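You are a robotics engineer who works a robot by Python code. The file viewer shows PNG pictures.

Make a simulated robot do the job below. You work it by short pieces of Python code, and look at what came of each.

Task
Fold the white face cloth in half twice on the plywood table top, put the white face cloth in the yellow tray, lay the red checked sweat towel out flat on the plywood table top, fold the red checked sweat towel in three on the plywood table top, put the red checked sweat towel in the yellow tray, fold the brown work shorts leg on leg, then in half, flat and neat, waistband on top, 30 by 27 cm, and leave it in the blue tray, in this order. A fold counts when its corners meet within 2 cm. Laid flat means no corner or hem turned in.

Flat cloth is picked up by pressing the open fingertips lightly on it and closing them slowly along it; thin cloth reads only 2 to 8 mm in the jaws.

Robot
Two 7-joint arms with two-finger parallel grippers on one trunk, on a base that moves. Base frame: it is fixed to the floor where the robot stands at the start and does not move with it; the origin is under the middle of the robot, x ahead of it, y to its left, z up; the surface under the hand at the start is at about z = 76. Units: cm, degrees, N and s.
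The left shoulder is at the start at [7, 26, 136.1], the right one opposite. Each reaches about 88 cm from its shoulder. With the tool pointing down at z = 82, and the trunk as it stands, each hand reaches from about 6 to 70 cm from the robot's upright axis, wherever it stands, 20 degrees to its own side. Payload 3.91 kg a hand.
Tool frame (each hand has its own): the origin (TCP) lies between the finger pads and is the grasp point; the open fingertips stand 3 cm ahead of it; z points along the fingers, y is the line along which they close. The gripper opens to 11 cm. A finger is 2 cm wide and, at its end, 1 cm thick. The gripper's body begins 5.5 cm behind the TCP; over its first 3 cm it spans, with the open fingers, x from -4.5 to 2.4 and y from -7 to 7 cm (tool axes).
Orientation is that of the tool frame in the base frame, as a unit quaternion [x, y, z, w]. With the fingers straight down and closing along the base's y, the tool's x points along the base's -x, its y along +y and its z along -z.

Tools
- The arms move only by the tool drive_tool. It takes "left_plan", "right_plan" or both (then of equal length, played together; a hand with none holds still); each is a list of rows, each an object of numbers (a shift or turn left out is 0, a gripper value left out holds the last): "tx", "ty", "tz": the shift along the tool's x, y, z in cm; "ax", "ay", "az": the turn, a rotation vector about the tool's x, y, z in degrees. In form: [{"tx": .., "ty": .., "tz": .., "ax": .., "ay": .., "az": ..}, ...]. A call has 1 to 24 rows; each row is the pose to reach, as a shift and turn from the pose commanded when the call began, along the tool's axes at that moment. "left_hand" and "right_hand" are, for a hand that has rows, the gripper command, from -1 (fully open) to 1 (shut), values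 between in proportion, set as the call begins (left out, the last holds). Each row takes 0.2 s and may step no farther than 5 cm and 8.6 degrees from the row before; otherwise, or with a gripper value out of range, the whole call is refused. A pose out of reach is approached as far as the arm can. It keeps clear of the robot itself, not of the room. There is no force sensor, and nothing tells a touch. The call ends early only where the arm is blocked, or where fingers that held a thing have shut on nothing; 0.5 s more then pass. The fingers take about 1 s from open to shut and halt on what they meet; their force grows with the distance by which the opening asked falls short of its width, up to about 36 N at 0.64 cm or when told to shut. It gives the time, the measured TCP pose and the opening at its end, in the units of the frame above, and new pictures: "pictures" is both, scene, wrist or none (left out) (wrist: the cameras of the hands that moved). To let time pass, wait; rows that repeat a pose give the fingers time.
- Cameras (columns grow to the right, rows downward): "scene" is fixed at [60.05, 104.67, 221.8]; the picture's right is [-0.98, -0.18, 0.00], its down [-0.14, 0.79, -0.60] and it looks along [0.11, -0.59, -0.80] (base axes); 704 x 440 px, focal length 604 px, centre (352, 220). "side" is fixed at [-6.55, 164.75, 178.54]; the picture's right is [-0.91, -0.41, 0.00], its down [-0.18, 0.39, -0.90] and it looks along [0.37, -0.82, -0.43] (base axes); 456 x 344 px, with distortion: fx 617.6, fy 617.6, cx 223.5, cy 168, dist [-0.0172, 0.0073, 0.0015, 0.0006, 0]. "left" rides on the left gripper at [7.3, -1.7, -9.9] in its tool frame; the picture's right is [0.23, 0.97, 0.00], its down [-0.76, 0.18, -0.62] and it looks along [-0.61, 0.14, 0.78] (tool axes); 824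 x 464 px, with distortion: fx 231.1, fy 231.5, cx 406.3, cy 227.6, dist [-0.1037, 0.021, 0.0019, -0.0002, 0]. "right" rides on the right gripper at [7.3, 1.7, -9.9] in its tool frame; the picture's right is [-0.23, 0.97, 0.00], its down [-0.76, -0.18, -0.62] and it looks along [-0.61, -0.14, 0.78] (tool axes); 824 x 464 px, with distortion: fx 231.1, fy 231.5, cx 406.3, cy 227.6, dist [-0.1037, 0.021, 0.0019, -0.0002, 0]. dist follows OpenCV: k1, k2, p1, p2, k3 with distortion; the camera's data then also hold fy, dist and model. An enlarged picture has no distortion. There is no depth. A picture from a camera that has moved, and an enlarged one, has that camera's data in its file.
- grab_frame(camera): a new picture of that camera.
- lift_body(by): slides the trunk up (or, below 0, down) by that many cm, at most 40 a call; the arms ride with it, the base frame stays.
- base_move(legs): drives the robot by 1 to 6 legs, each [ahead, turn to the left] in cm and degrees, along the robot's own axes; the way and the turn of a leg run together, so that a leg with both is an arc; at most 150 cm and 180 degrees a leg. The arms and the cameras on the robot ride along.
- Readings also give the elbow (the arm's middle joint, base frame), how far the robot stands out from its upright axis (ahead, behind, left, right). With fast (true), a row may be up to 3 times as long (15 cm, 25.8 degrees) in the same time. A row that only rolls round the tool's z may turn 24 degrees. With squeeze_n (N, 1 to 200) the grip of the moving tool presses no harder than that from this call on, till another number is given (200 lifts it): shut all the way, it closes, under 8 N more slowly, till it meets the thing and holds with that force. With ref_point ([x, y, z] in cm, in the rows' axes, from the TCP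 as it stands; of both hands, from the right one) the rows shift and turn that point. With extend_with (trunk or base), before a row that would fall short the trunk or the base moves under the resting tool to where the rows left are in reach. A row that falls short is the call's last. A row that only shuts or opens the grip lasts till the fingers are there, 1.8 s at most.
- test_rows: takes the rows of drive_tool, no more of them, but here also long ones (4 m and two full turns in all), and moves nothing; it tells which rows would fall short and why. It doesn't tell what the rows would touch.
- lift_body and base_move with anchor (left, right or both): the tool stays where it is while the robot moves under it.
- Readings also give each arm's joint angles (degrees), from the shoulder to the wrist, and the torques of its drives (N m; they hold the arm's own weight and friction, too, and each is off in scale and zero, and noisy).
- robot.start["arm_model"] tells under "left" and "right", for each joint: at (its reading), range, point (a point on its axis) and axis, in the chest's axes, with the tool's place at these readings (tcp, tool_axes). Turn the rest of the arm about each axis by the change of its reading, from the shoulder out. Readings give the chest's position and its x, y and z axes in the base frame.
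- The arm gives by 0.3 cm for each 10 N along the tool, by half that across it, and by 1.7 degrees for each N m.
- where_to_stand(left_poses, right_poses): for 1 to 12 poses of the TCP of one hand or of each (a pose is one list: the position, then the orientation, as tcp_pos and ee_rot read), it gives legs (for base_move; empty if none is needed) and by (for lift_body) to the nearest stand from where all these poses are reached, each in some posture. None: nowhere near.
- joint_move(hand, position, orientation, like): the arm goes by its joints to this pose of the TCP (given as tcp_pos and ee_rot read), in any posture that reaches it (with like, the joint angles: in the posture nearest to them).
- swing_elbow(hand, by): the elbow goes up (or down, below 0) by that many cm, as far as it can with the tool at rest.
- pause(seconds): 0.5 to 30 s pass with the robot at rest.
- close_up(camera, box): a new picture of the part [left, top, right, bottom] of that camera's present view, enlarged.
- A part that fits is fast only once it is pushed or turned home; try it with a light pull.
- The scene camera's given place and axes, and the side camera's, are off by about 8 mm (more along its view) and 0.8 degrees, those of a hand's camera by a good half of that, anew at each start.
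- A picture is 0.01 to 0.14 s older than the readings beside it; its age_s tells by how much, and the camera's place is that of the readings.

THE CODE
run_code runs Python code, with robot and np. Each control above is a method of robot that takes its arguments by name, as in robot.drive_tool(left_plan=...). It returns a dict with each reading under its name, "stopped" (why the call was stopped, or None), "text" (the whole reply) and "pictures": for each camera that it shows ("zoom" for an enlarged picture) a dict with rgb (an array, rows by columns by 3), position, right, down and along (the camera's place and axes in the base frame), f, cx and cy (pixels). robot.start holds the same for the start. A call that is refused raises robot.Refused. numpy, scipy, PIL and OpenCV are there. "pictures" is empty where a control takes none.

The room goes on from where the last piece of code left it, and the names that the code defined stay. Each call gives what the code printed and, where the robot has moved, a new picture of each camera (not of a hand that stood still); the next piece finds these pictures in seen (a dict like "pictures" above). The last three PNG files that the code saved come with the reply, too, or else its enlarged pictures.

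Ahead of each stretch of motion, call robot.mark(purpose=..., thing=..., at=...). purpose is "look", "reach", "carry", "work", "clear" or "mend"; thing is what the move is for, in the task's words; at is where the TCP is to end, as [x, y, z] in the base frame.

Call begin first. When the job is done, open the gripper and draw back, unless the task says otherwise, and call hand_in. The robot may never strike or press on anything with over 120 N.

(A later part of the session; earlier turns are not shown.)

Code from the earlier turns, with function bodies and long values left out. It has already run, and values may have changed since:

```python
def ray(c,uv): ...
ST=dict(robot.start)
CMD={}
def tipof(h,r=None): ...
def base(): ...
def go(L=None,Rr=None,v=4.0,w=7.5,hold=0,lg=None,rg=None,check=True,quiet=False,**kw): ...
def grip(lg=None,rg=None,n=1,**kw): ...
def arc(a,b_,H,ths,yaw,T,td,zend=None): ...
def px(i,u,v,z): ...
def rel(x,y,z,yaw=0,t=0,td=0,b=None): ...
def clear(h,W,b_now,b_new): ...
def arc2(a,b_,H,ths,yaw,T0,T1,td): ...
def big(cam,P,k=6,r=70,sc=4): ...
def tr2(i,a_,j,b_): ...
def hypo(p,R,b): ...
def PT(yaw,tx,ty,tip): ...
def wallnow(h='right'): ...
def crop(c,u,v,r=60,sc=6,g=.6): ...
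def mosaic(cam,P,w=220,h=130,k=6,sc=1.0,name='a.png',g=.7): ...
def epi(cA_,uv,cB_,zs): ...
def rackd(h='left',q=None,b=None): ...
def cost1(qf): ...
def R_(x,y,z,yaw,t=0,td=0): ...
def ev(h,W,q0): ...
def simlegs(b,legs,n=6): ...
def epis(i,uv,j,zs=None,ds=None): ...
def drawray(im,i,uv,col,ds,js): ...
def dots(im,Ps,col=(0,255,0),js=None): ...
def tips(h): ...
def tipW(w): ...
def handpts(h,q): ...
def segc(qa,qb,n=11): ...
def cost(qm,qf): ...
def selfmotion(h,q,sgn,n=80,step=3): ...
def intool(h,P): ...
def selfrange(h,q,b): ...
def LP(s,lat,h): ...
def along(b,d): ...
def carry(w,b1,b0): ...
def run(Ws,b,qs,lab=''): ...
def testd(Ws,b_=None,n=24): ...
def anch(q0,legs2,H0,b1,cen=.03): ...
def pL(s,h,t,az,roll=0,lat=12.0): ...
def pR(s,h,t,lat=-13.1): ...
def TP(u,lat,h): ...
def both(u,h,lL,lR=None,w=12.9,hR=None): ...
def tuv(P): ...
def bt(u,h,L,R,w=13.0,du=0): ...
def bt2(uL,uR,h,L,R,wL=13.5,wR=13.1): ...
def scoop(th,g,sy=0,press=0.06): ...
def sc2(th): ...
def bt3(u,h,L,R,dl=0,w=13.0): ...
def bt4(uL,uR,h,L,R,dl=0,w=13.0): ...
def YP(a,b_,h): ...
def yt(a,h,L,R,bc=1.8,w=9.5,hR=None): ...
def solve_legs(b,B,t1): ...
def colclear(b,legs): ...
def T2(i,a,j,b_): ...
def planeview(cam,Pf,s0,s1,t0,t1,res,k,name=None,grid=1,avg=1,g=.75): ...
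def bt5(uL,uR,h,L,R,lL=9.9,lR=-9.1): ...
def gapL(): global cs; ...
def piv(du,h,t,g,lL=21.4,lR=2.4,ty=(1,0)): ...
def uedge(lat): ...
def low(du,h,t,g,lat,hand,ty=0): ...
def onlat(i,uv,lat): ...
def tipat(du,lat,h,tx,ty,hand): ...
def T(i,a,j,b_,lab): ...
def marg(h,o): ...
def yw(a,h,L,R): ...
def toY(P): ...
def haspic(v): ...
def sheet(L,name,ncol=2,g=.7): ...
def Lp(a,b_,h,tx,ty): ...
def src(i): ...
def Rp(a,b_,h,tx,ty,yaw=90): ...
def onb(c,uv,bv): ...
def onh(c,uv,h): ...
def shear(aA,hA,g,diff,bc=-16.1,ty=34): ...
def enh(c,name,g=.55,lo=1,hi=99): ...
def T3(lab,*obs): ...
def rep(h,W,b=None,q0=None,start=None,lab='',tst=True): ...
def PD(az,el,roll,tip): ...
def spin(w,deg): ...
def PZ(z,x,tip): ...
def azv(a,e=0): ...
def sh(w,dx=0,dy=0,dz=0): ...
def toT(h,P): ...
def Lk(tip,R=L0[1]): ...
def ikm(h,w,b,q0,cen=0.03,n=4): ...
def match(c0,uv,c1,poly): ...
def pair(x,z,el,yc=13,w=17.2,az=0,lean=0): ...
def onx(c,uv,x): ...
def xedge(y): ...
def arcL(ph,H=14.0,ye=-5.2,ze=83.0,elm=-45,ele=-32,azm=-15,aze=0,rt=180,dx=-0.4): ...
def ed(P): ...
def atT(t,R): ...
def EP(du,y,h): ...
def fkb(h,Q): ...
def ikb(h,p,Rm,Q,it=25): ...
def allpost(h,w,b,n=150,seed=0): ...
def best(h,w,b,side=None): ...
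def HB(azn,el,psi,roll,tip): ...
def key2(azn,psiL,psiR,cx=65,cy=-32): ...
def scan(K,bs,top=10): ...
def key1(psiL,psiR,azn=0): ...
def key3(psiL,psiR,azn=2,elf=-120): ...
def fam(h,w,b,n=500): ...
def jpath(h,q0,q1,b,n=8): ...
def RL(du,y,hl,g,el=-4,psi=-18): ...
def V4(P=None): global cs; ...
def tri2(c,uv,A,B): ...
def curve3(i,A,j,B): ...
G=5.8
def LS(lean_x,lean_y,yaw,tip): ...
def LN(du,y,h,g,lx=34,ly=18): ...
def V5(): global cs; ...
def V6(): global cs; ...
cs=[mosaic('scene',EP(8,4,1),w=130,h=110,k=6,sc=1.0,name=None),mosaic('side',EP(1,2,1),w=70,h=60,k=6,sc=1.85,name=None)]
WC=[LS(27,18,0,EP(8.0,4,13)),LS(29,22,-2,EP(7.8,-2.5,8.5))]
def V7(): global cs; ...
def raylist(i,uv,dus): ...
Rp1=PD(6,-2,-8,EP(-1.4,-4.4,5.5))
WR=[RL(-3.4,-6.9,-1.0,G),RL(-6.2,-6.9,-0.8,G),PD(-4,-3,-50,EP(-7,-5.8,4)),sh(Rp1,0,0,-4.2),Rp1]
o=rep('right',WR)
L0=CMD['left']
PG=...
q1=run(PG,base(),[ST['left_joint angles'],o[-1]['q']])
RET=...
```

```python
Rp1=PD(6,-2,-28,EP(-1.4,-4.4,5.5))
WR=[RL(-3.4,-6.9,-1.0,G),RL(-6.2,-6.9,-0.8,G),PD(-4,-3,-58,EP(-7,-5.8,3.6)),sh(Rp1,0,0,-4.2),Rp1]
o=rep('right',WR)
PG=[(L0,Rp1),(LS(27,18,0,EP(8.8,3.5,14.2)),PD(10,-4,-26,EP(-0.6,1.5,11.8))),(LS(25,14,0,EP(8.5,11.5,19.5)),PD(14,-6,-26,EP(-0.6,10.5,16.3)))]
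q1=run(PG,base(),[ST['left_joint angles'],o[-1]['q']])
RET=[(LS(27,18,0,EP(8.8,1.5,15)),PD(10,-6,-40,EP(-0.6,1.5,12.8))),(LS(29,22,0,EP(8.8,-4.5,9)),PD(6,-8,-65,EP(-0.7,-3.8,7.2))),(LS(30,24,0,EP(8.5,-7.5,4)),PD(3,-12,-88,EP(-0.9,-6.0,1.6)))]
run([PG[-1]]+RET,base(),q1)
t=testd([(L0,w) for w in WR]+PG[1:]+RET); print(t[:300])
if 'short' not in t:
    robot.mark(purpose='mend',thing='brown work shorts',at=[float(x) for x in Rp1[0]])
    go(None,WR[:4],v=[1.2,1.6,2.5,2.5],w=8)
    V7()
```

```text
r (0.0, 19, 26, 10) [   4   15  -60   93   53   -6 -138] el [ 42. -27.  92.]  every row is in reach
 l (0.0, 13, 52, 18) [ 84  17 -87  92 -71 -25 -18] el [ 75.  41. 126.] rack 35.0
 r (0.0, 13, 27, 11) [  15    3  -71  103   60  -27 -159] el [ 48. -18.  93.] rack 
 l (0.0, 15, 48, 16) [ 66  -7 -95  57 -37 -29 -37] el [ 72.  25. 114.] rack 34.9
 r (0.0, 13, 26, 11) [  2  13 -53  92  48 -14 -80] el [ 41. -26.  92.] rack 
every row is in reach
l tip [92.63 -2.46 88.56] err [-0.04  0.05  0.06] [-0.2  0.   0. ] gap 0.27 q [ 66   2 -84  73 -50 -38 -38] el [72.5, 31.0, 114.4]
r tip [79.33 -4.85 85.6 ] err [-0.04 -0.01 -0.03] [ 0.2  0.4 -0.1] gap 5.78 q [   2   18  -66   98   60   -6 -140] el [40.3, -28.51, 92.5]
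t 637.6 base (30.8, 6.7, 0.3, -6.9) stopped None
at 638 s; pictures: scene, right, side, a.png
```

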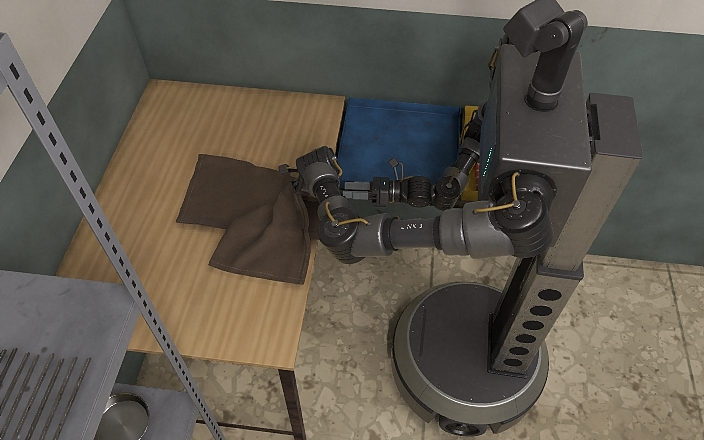

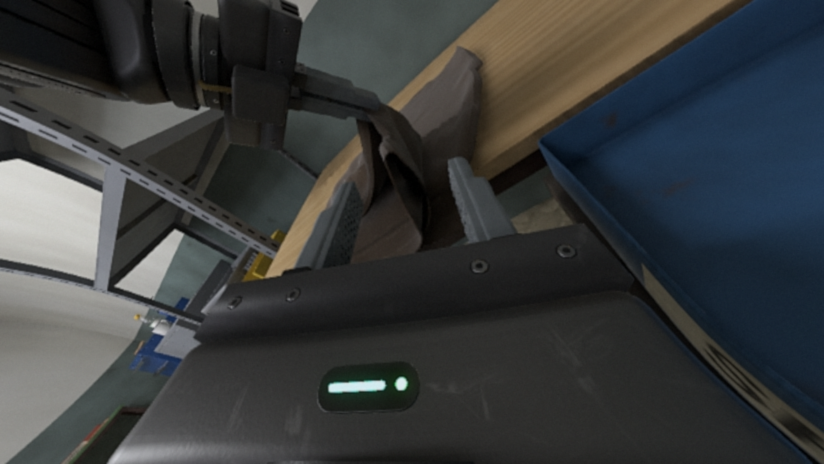

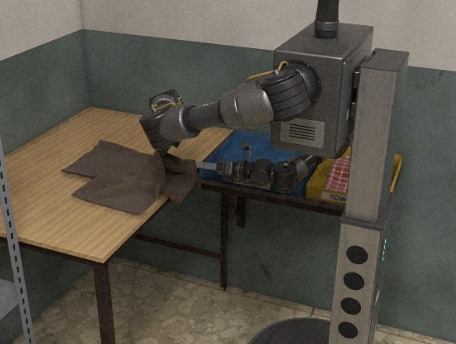

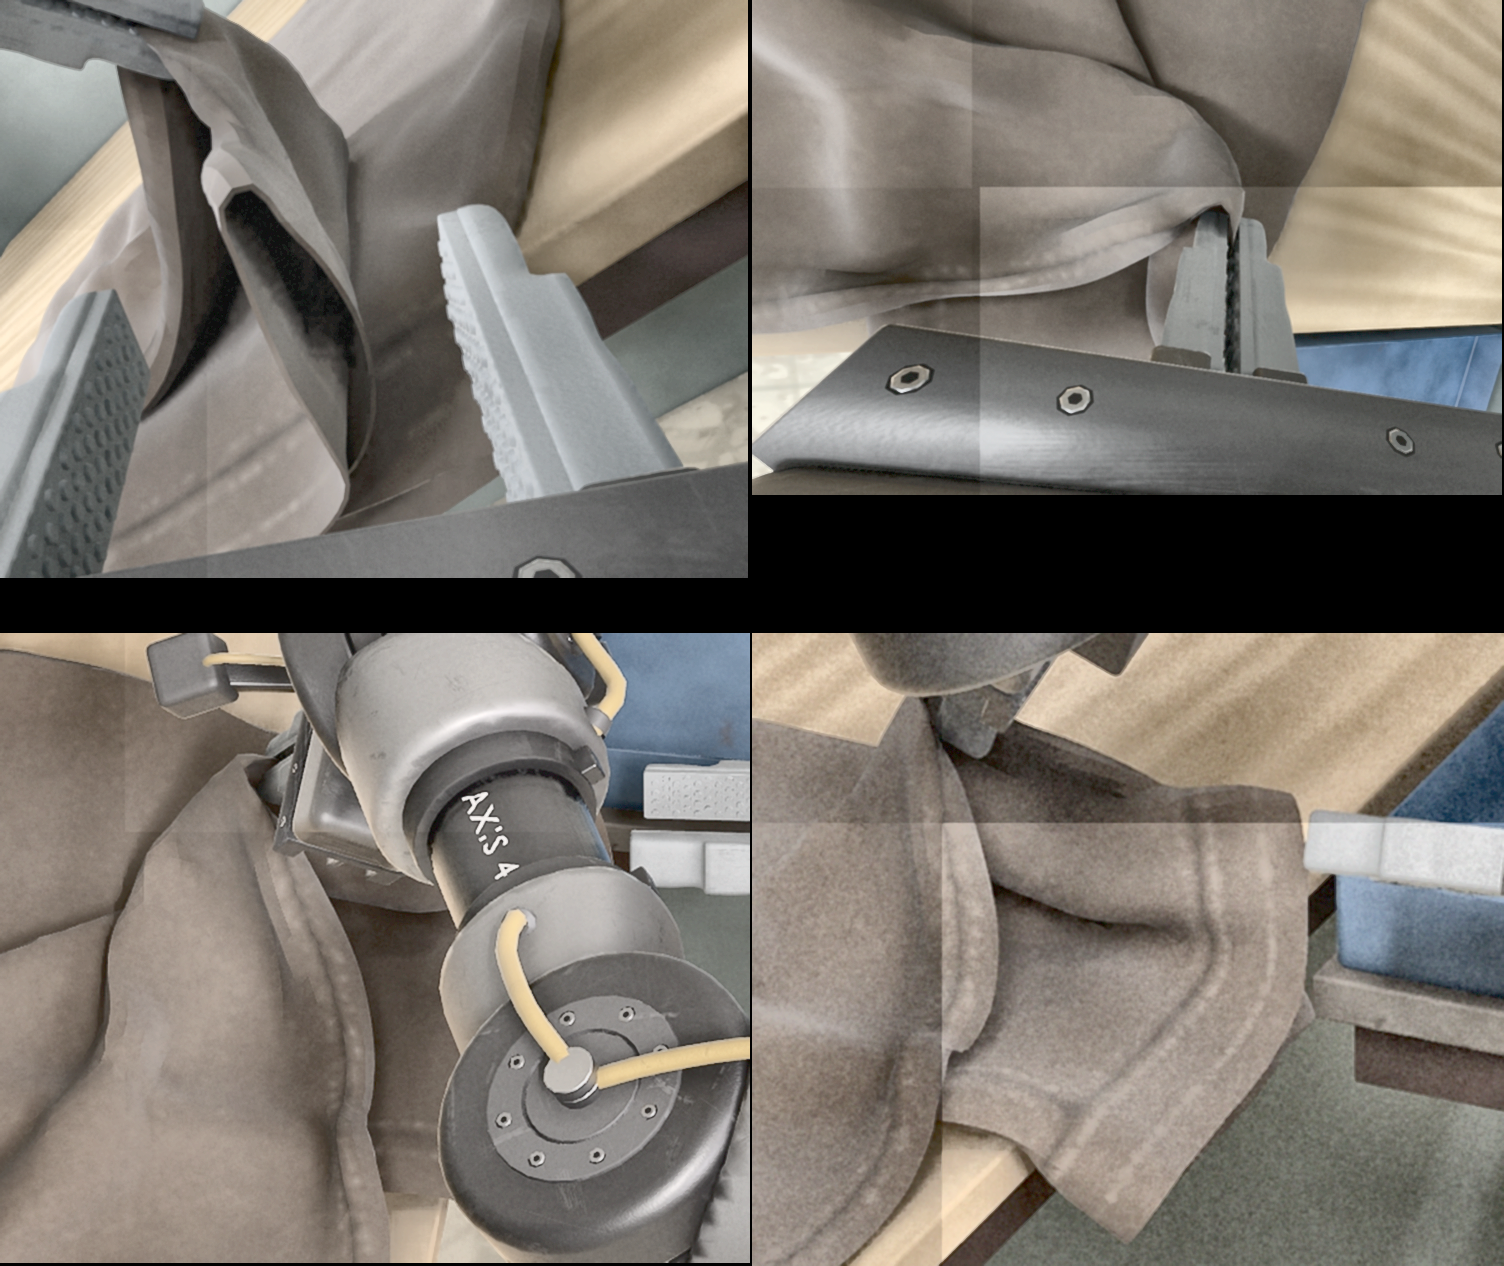

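```python
P,e=tr2(0,(232,190),3,(1293,797)); print('corner',ed(P),toT('right',P),e)
Pl,e=tr2(0,(430,480),3,(1313,1015)); print('low',ed(Pl),e)
w=CMD['right']; c_=toT('right',P)
Rp1=sh(w,c_[0]-1.35,c_[1]+0.1,c_[2]-0.6); print(ed(tipW(Rp1)))
go(None,[Rp1],v=1.3,w=4)
grip(None,0,squeeze_n=14)
V7()
```

```text
corner [-3.66 -4.83  7.18] [ 1.5  -0.58  4.87] 0.18
low [-4.76 -3.8  -0.69] 0.12
[-1.34 -4.04  5.86]
l tip [92.67 -2.47 88.52] err [0.   0.04 0.02] [-0.2  0.   0. ] gap 0.27 q [ 66   2 -84  73 -50 -38 -38] el [72.5, 31.0, 114.4]
r tip [83.62 -4.07 85.76] err [ 0.03 -0.03 -0.08] [ 0.3  0.4 -0.1] gap 5.78 q [   7   16  -66   93   58   -9 -137] el [43.6, -27.3, 92.5]
t 638.8 base (30.8, 6.7, 0.3, -6.9) stopped None
l tip [92.63 -2.47 88.56] err [-0.04  0.04  0.06] [-0.2  0.   0. ] gap 0.27 q [ 66   2 -84  73 -50 -38 -38] el [72.5, 31.0, 114.4]
r tip [83.56 -4.01 85.82] err [-0.03  0.03 -0.02] [-0.   0.4 -0.1] gap 0.32 q [   7   16  -66   93   58   -9 -137] el [43.6, -27.2, 92.5]
t 642.0 base (30.8, 6.7, 0.3, -6.9) stopped None
at 642 s; pictures: scene, right, side, a.png
```

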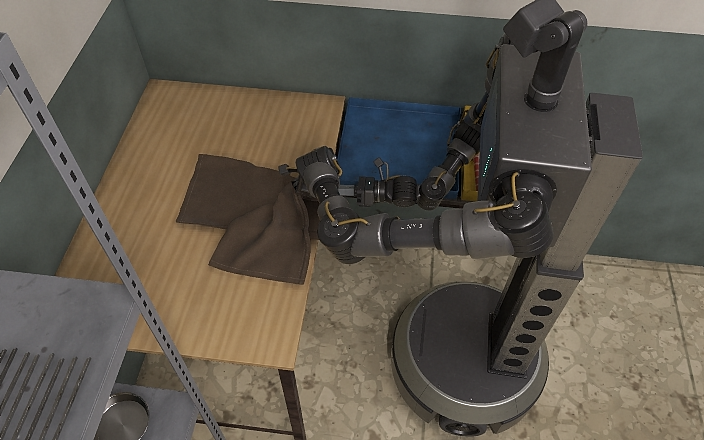

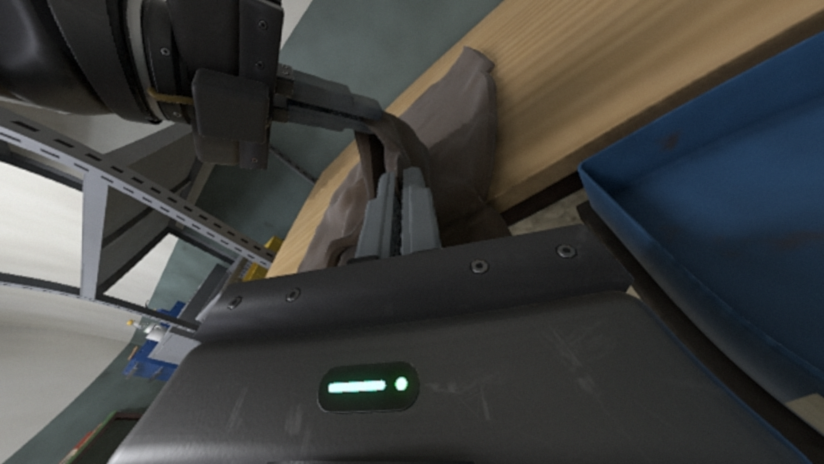

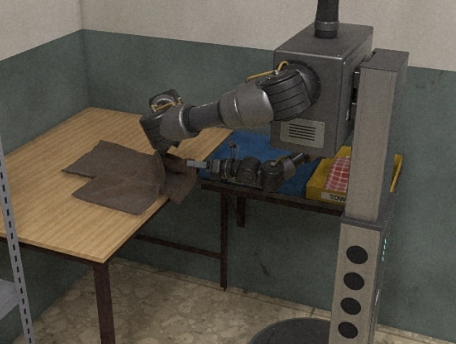

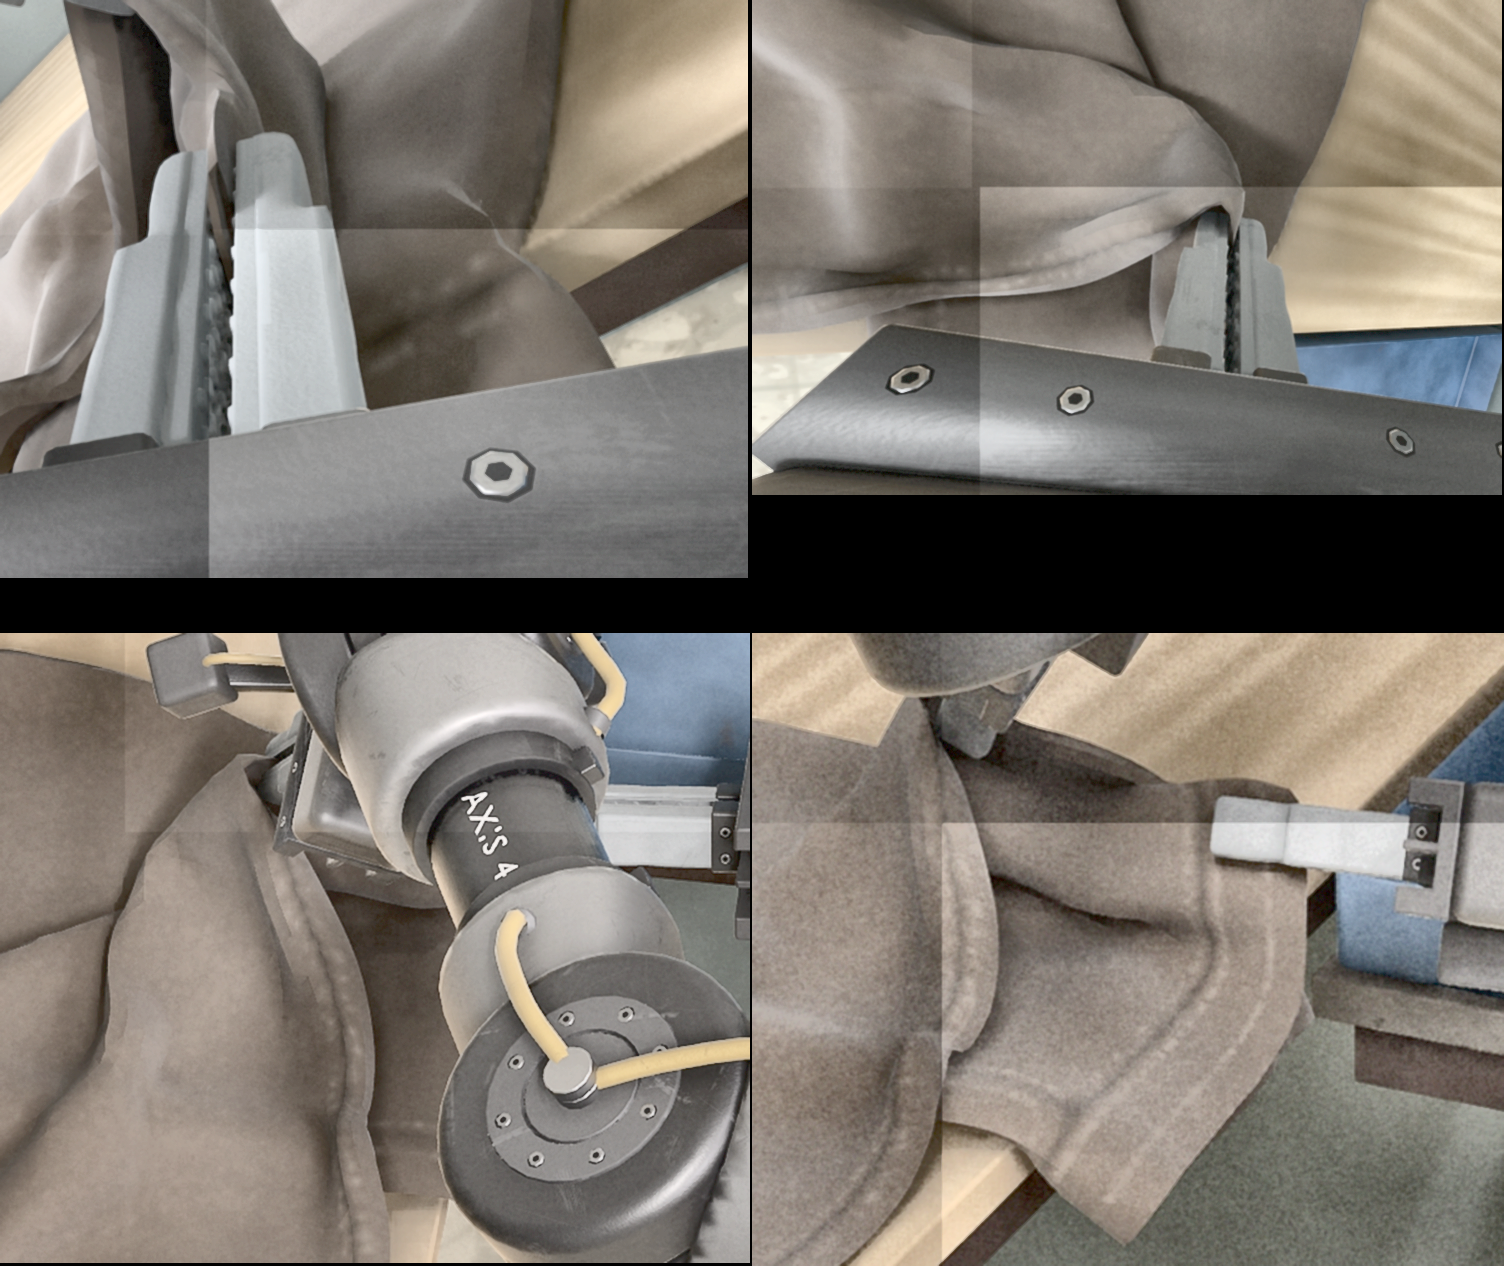

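```python
PG=[(LS(27,18,0,EP(7.7,3.0,14.0)),PD(10,-4,-26,EP(-1.2,1.5,11.5))),(LS(25,14,0,EP(7.7,12.5,18.2)),PD(14,-6,-26,EP(-1.1,11.0,16.0)))]
print(testd(PG))
go([p[0] for p in PG],[p[1] for p in PG],v=2.2,w=5)
def V8(P=None):
    global cs
    P=EP(0,4,5) if P is None else P
    cs=[mosaic('side',P,w=110,h=100,k=6,sc=1.2,name=None),mosaic('scene',P+[6,0,0],w=140,h=126,k=6,sc=.95,name=None)]
    for c in cs: c['rgb']=enh(c,None,g=.6)
    sheet(cs,'a.png',g=.8)
V8()
```

```text
every row is in reach
l tip [91.79 12.63 98.22] err [-0.15  0.14  0.02] [-0.2 -0.1 -0. ] gap 0.27 q [ 83  19 -87  95 -70 -27 -17] el [74.1, 42.1, 124.7]
r tip [83.25 11.06 95.94] err [ 0.05  0.07 -0.05] [ 0.1  0.2 -0.2] gap 0.34 q [  12    2  -69  103   58  -25 -161] el [46.9, -17.4, 92.4]
t 644.3 base (30.8, 6.7, 0.3, -6.9) stopped None
at 645 s; pictures: scene, right, left, side, a.png
```

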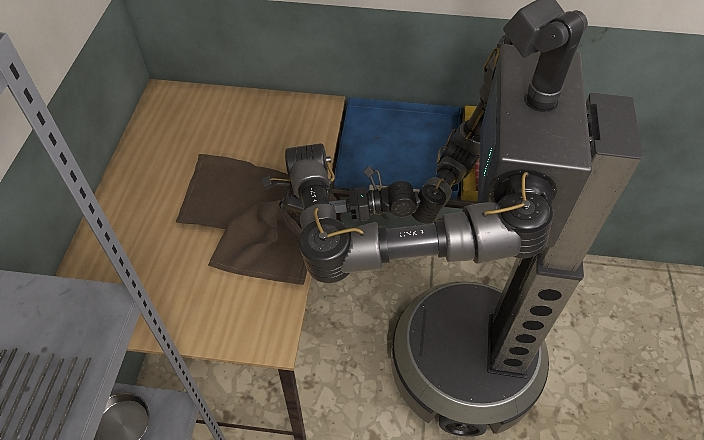

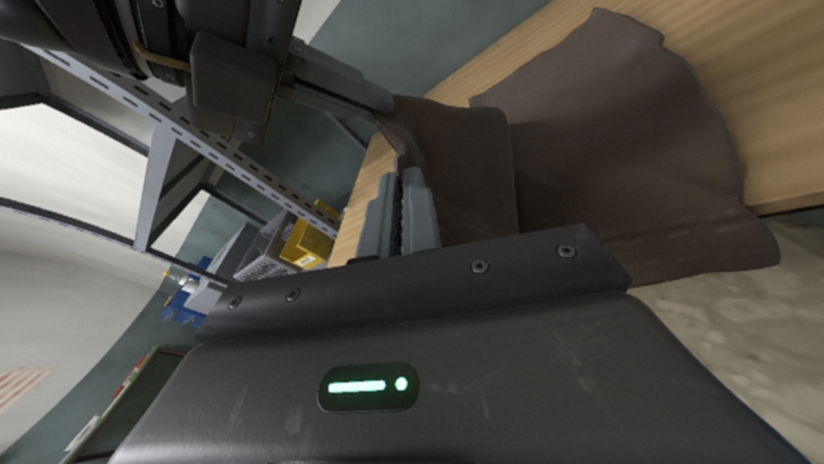

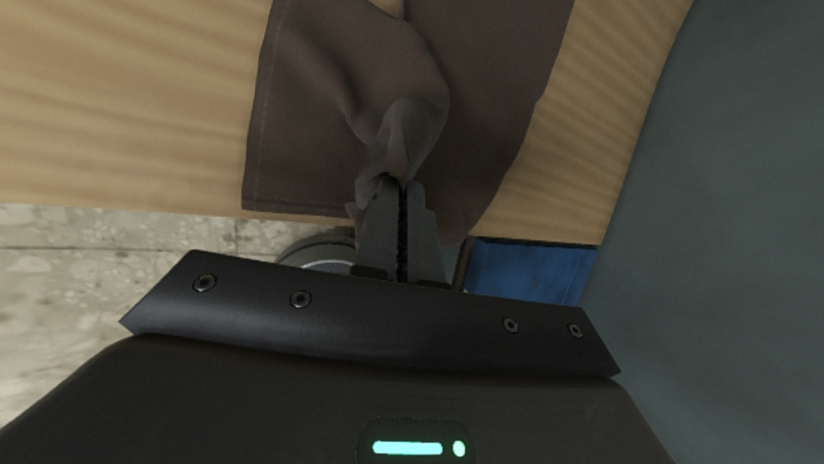

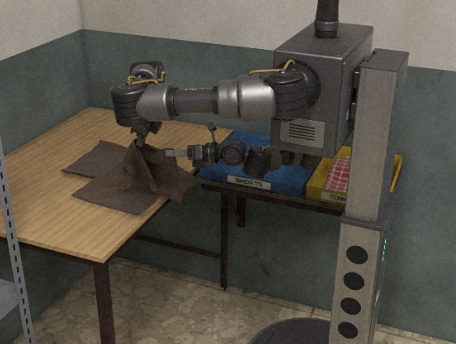

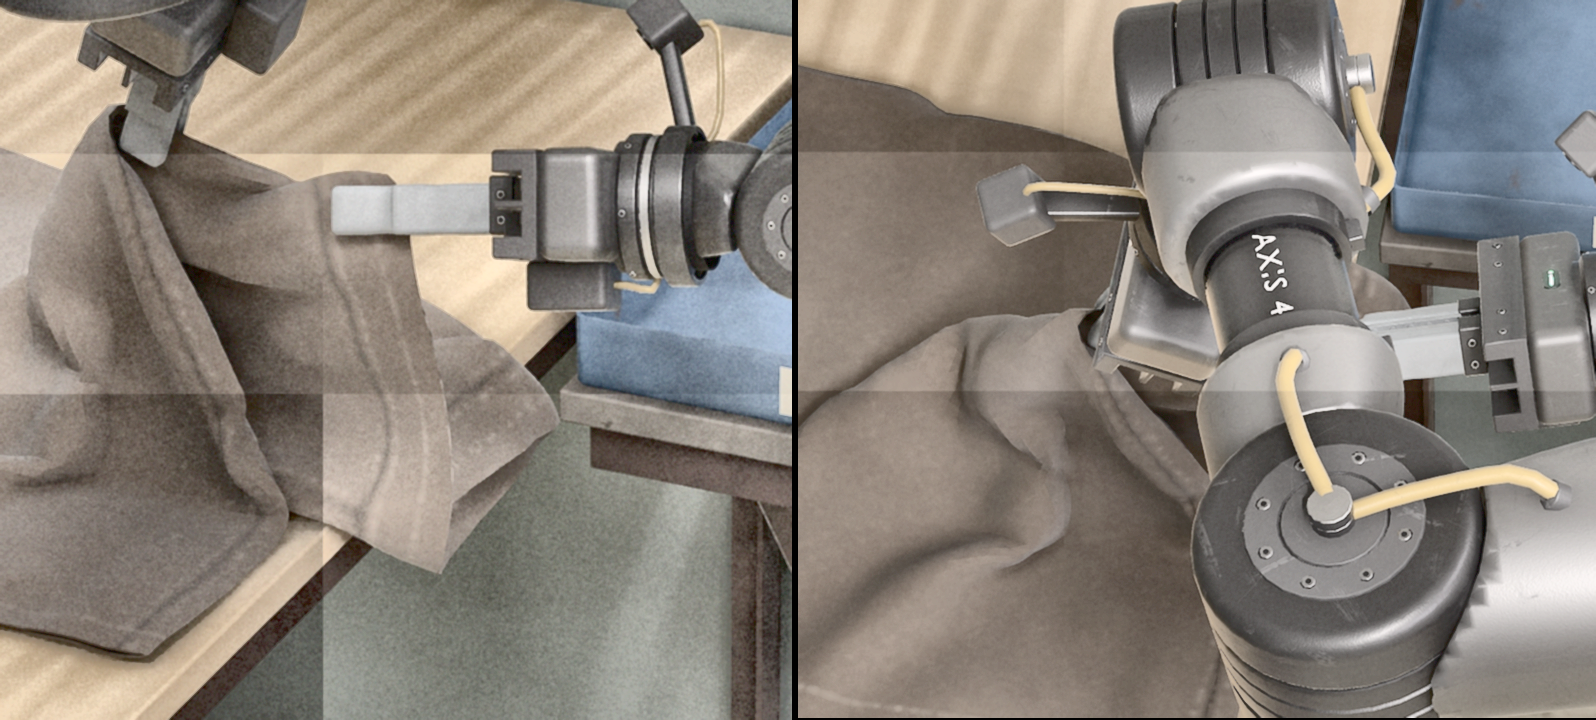

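```python
PG=[(LS(25,12,0,EP(7.6,18.5,15.5)),PD(18,-6,-26,EP(-1.1,17.0,13.2)))]
print(testd(PG))
go([p[0] for p in PG],[p[1] for p in PG],v=1.8,w=5)
V8()
```

```text
every row is in reach
l tip [91.47 18.49 95.48] err [-0.12  0.   -0.03] [-0.3 -0.1 -0.1] gap 0.27 q [ 80  26 -88  98 -68 -28 -23] el [72.3, 46.9, 123.2]
r tip [82.94 16.96 93.2 ] err [-0.01 -0.05 -0.  ] [0.3 0.1 0.1] gap 0.34 q [  13   -3  -70   92   54  -21 -155] el [47.3, -14.2, 92.8]
t 646.1 base (30.8, 6.6, 0.3, -6.9) stopped None
at 647 s; pictures: scene, right, left, side, a.png
```

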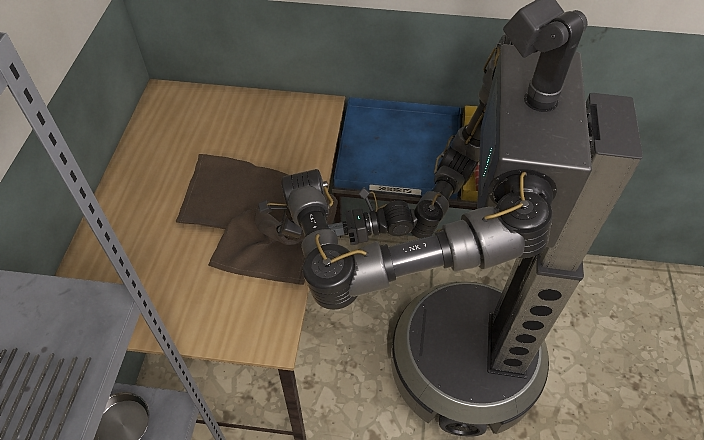

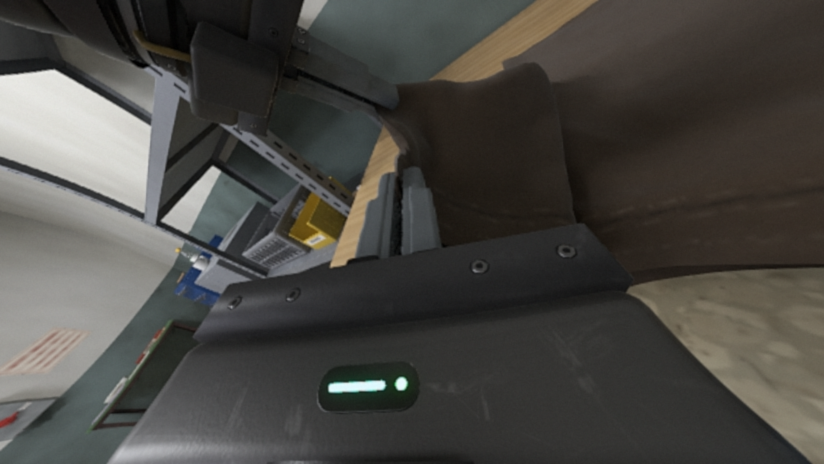

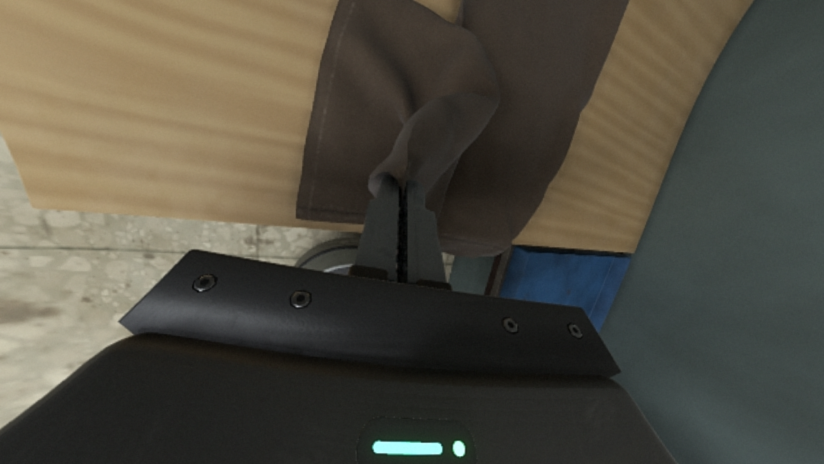

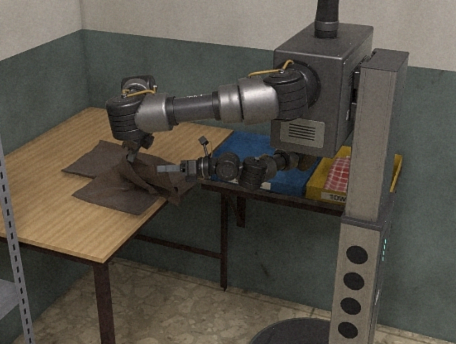

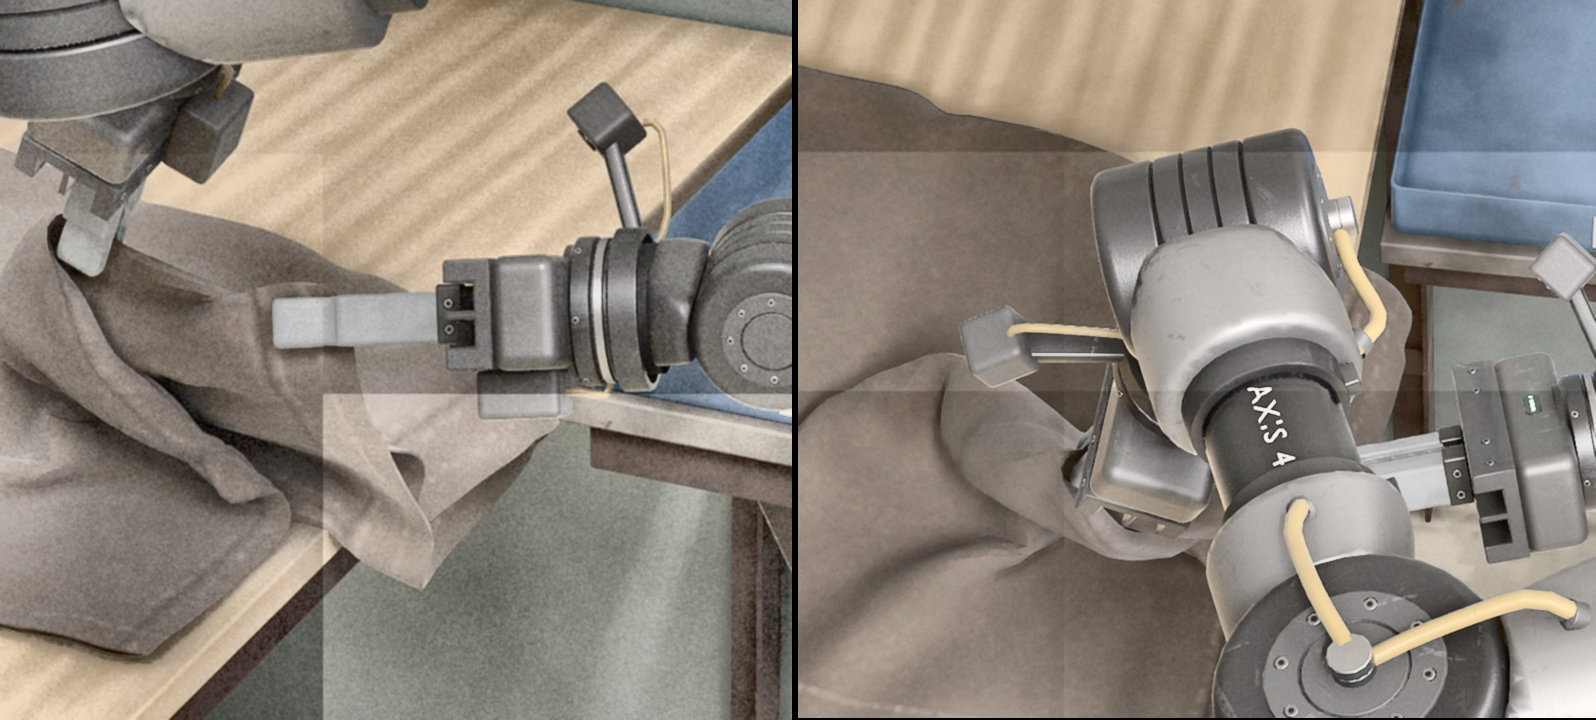

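```python
RET=[(LS(25,14,0,EP(7.5,12,17.5)),PD(14,-6,-26,EP(-1.3,10.6,15.3))),
     (LS(26,17,0,EP(7.4,5.7,16.3)),PD(11,-6,-35,EP(-1.4,4.5,14.1))),
     (LS(27,19,0,EP(7.3,0.5,13)),PD(8,-7,-50,EP(-1.5,-0.6,10.6))),
     (LS(29,22,0,EP(7.3,-3.2,8.3)),PD(5,-9,-70,EP(-1.6,-4.0,5.6))),
     (LS(30,24,0,EP(7.2,-4.8,5.0)),PD(2,-12,-88,EP(-1.6,-5.5,1.9)))]
print(testd(RET)); w=RET[-1][1]; print('cam',(w[0]+w[1].apply([7.3,1.7,-9.9])).round(1),'corner',ed(w[0]+w[1].apply([1.35,0,0.6])))
robot.mark(purpose='work',thing='brown work shorts',at=[float(x) for x in w[0]])
go([p[0] for p in RET],[p[1] for p in RET],v=[2.2,2.2,2.2,2.0,1.3],w=6)
V7()
```

```text
every row is in reach
cam [ 70.7 -13.3  83.2] corner [-3.95 -6.93  2.45]
l tip [92.15 -4.75 85.09] err [-0.03  0.05  0.09] [-0.1 -0.1  0.2] gap 0.27 q [ 67  -2 -95  68 -40 -34 -33] el [72.4, 28.8, 114.5]
r tip [83.37 -5.47 81.9 ] err [-0.03  0.04 -0.01] [-0.1 -0.2 -0.2] gap 0.36 q [  1  12 -54  93  50 -14 -82] el [40.3, -24.8, 91.8]
t 650.6 base (30.8, 6.7, 0.3, -6.9) stopped None
at 651 s; pictures: scene, right, left, side, a.png
```

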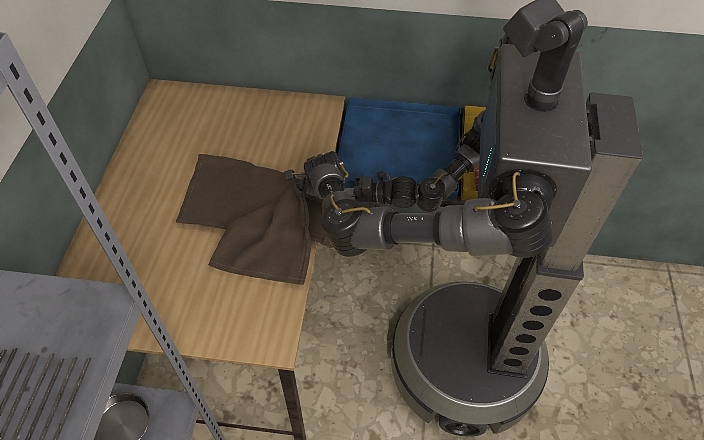

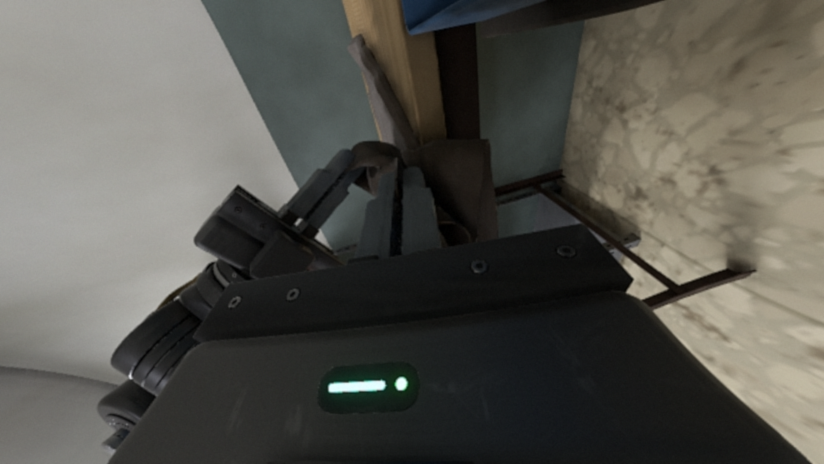

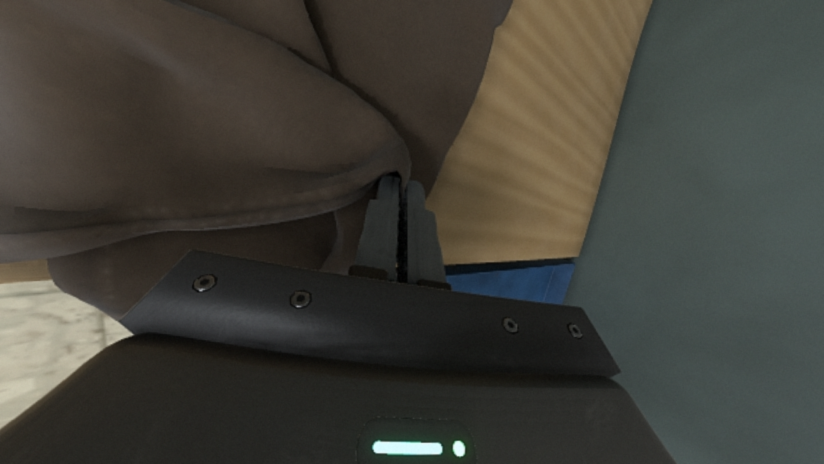

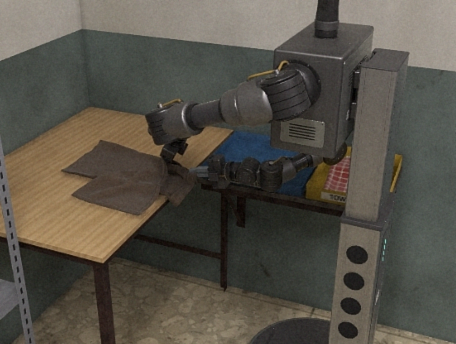

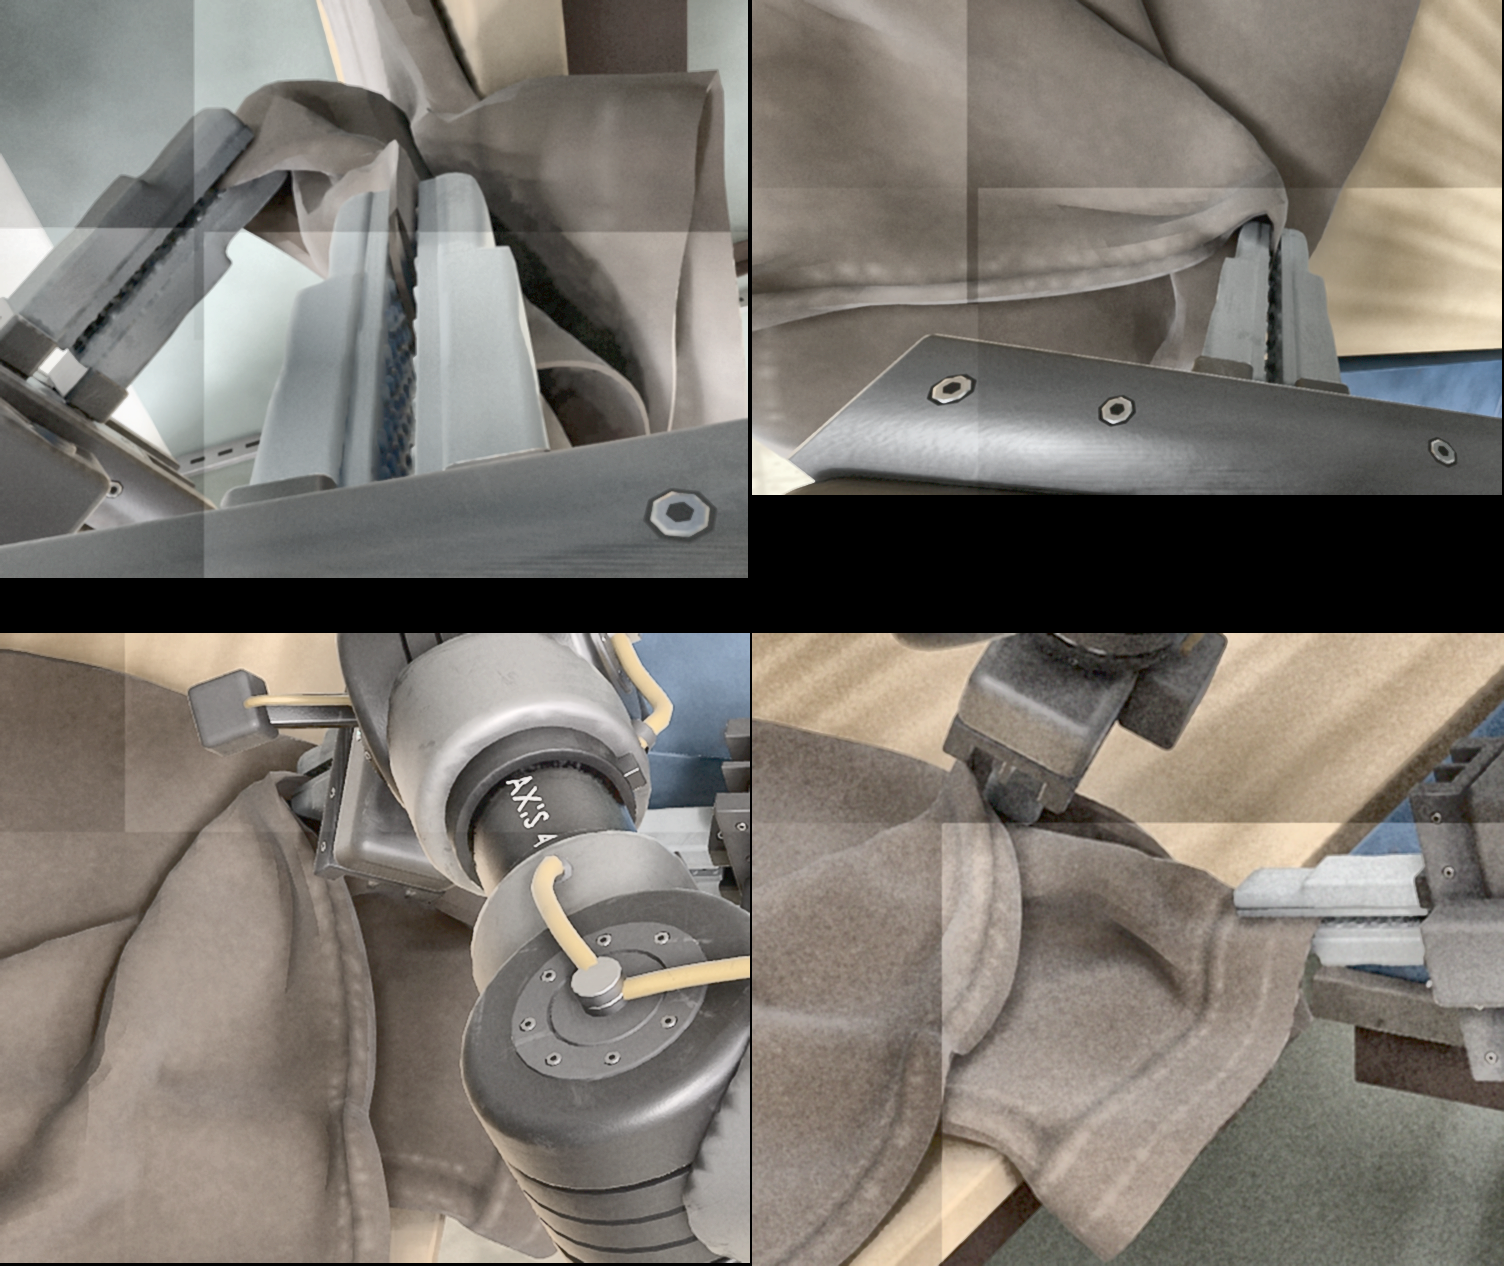

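```python
P,e=tr2(0,(716,72),3,(1313,1015)); print('low corner',ed(P),e, raylist(0,(716,72),(-2,-2.5,-3)))
P,e=tr2(2,(553,1255),3,(1110,1258)); print('fold',ed(P),e)
for uv in[(1312,935),(1298,1000),(1290,1040),(1245,1095),(1190,1160),(1150,1220)]: print(uv,raylist(3,uv,(-3.2,-3.9)))
for uv in[(540,365),(600,372),(635,395),(650,428)]: print(uv,raylist(0,uv,(-3,-3.9)))
```

```text
low corner [-3.01 -7.65 -3.03] 0.01 [array([-2.18, -7.28, -3.47]), array([-2.69, -7.51, -3.2 ]), array([-3.2 , -7.74, -2.92])]
fold [-3.99 10.11 -3.26] 0.31
(1312, 935) [array([-3.37, -6.93,  0.58]), array([-4.01, -5.57,  1.35])]
(1298, 1000) [array([-3.32, -5.77, -1.47]), array([-3.96, -4.42, -0.68])]
(1290, 1040) [array([-3.29, -5.1 , -2.75]), array([-3.93, -3.76, -1.95])]
(1245, 1095) [array([-3.14, -1.62, -3.26]), array([-3.79, -0.31, -2.46])]
(1190, 1160) [array([-2.97,  2.51, -3.79]), array([-3.61,  3.8 , -2.98])]
(1150, 1220) [array([-2.84,  5.47, -4.65]), array([-3.49,  6.73, -3.83])]
(540, 365) [array([-3.  , -3.04,  0.39]), array([-3.93, -3.83,  0.61])]
(600, 372) [array([-2.98, -2.43, -0.78]), array([-3.91, -3.26, -0.46])]
(635, 395) [array([-2.94, -1.54, -1.48]), array([-3.88, -2.45, -1.11])]
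(650, 428) [array([-2.89, -0.47, -1.79]), array([-3.84, -1.47, -1.39])]
at 651 s; pictures: none, as the robot has not moved
```

```python
W=[(LS(30,24,0,EP(7.2,-4.3,4.2)),PD(0,-15,-76,EP(-1.6,-4.9,0.8))),(LS(30,24,0,EP(7.1,-4.0,3.6)),PD(-2,-16,-76,EP(-1.6,-4.4,-0.1)))]
w=W[-1][1]; print('cam',(w[0]+w[1].apply([7.3,1.7,-9.9])).round(1),'corner',ed(w[0]+w[1].apply([1.35,0,0.6])))
print(testd(W))
go([p[0] for p in W],[p[1] for p in W],v=0.7,w=5)
V7()
```

```text
cam [ 70.7 -11.5  83.6] corner [-3.91 -5.63  0.88]
every row is in reach
l tip [92.03 -4.   83.64] err [-0.01  0.    0.04] [-0.1 -0.1  0.2] gap 0.27 q [ 66  -1 -96  68 -38 -33 -34] el [72.1, 29.4, 113.7]
r tip [83.26 -4.39 79.99] err [-0.09  0.02  0.08] [ 0.1 -0.2 -0.1] gap 0.42 q [  2   8 -55  89  54 -17 -95] el [40.9, -22.0, 91.5]
t 652.8 base (30.7, 6.7, 0.3, -6.9) stopped None
at 653 s; pictures: scene, right, left, side, a.png
```

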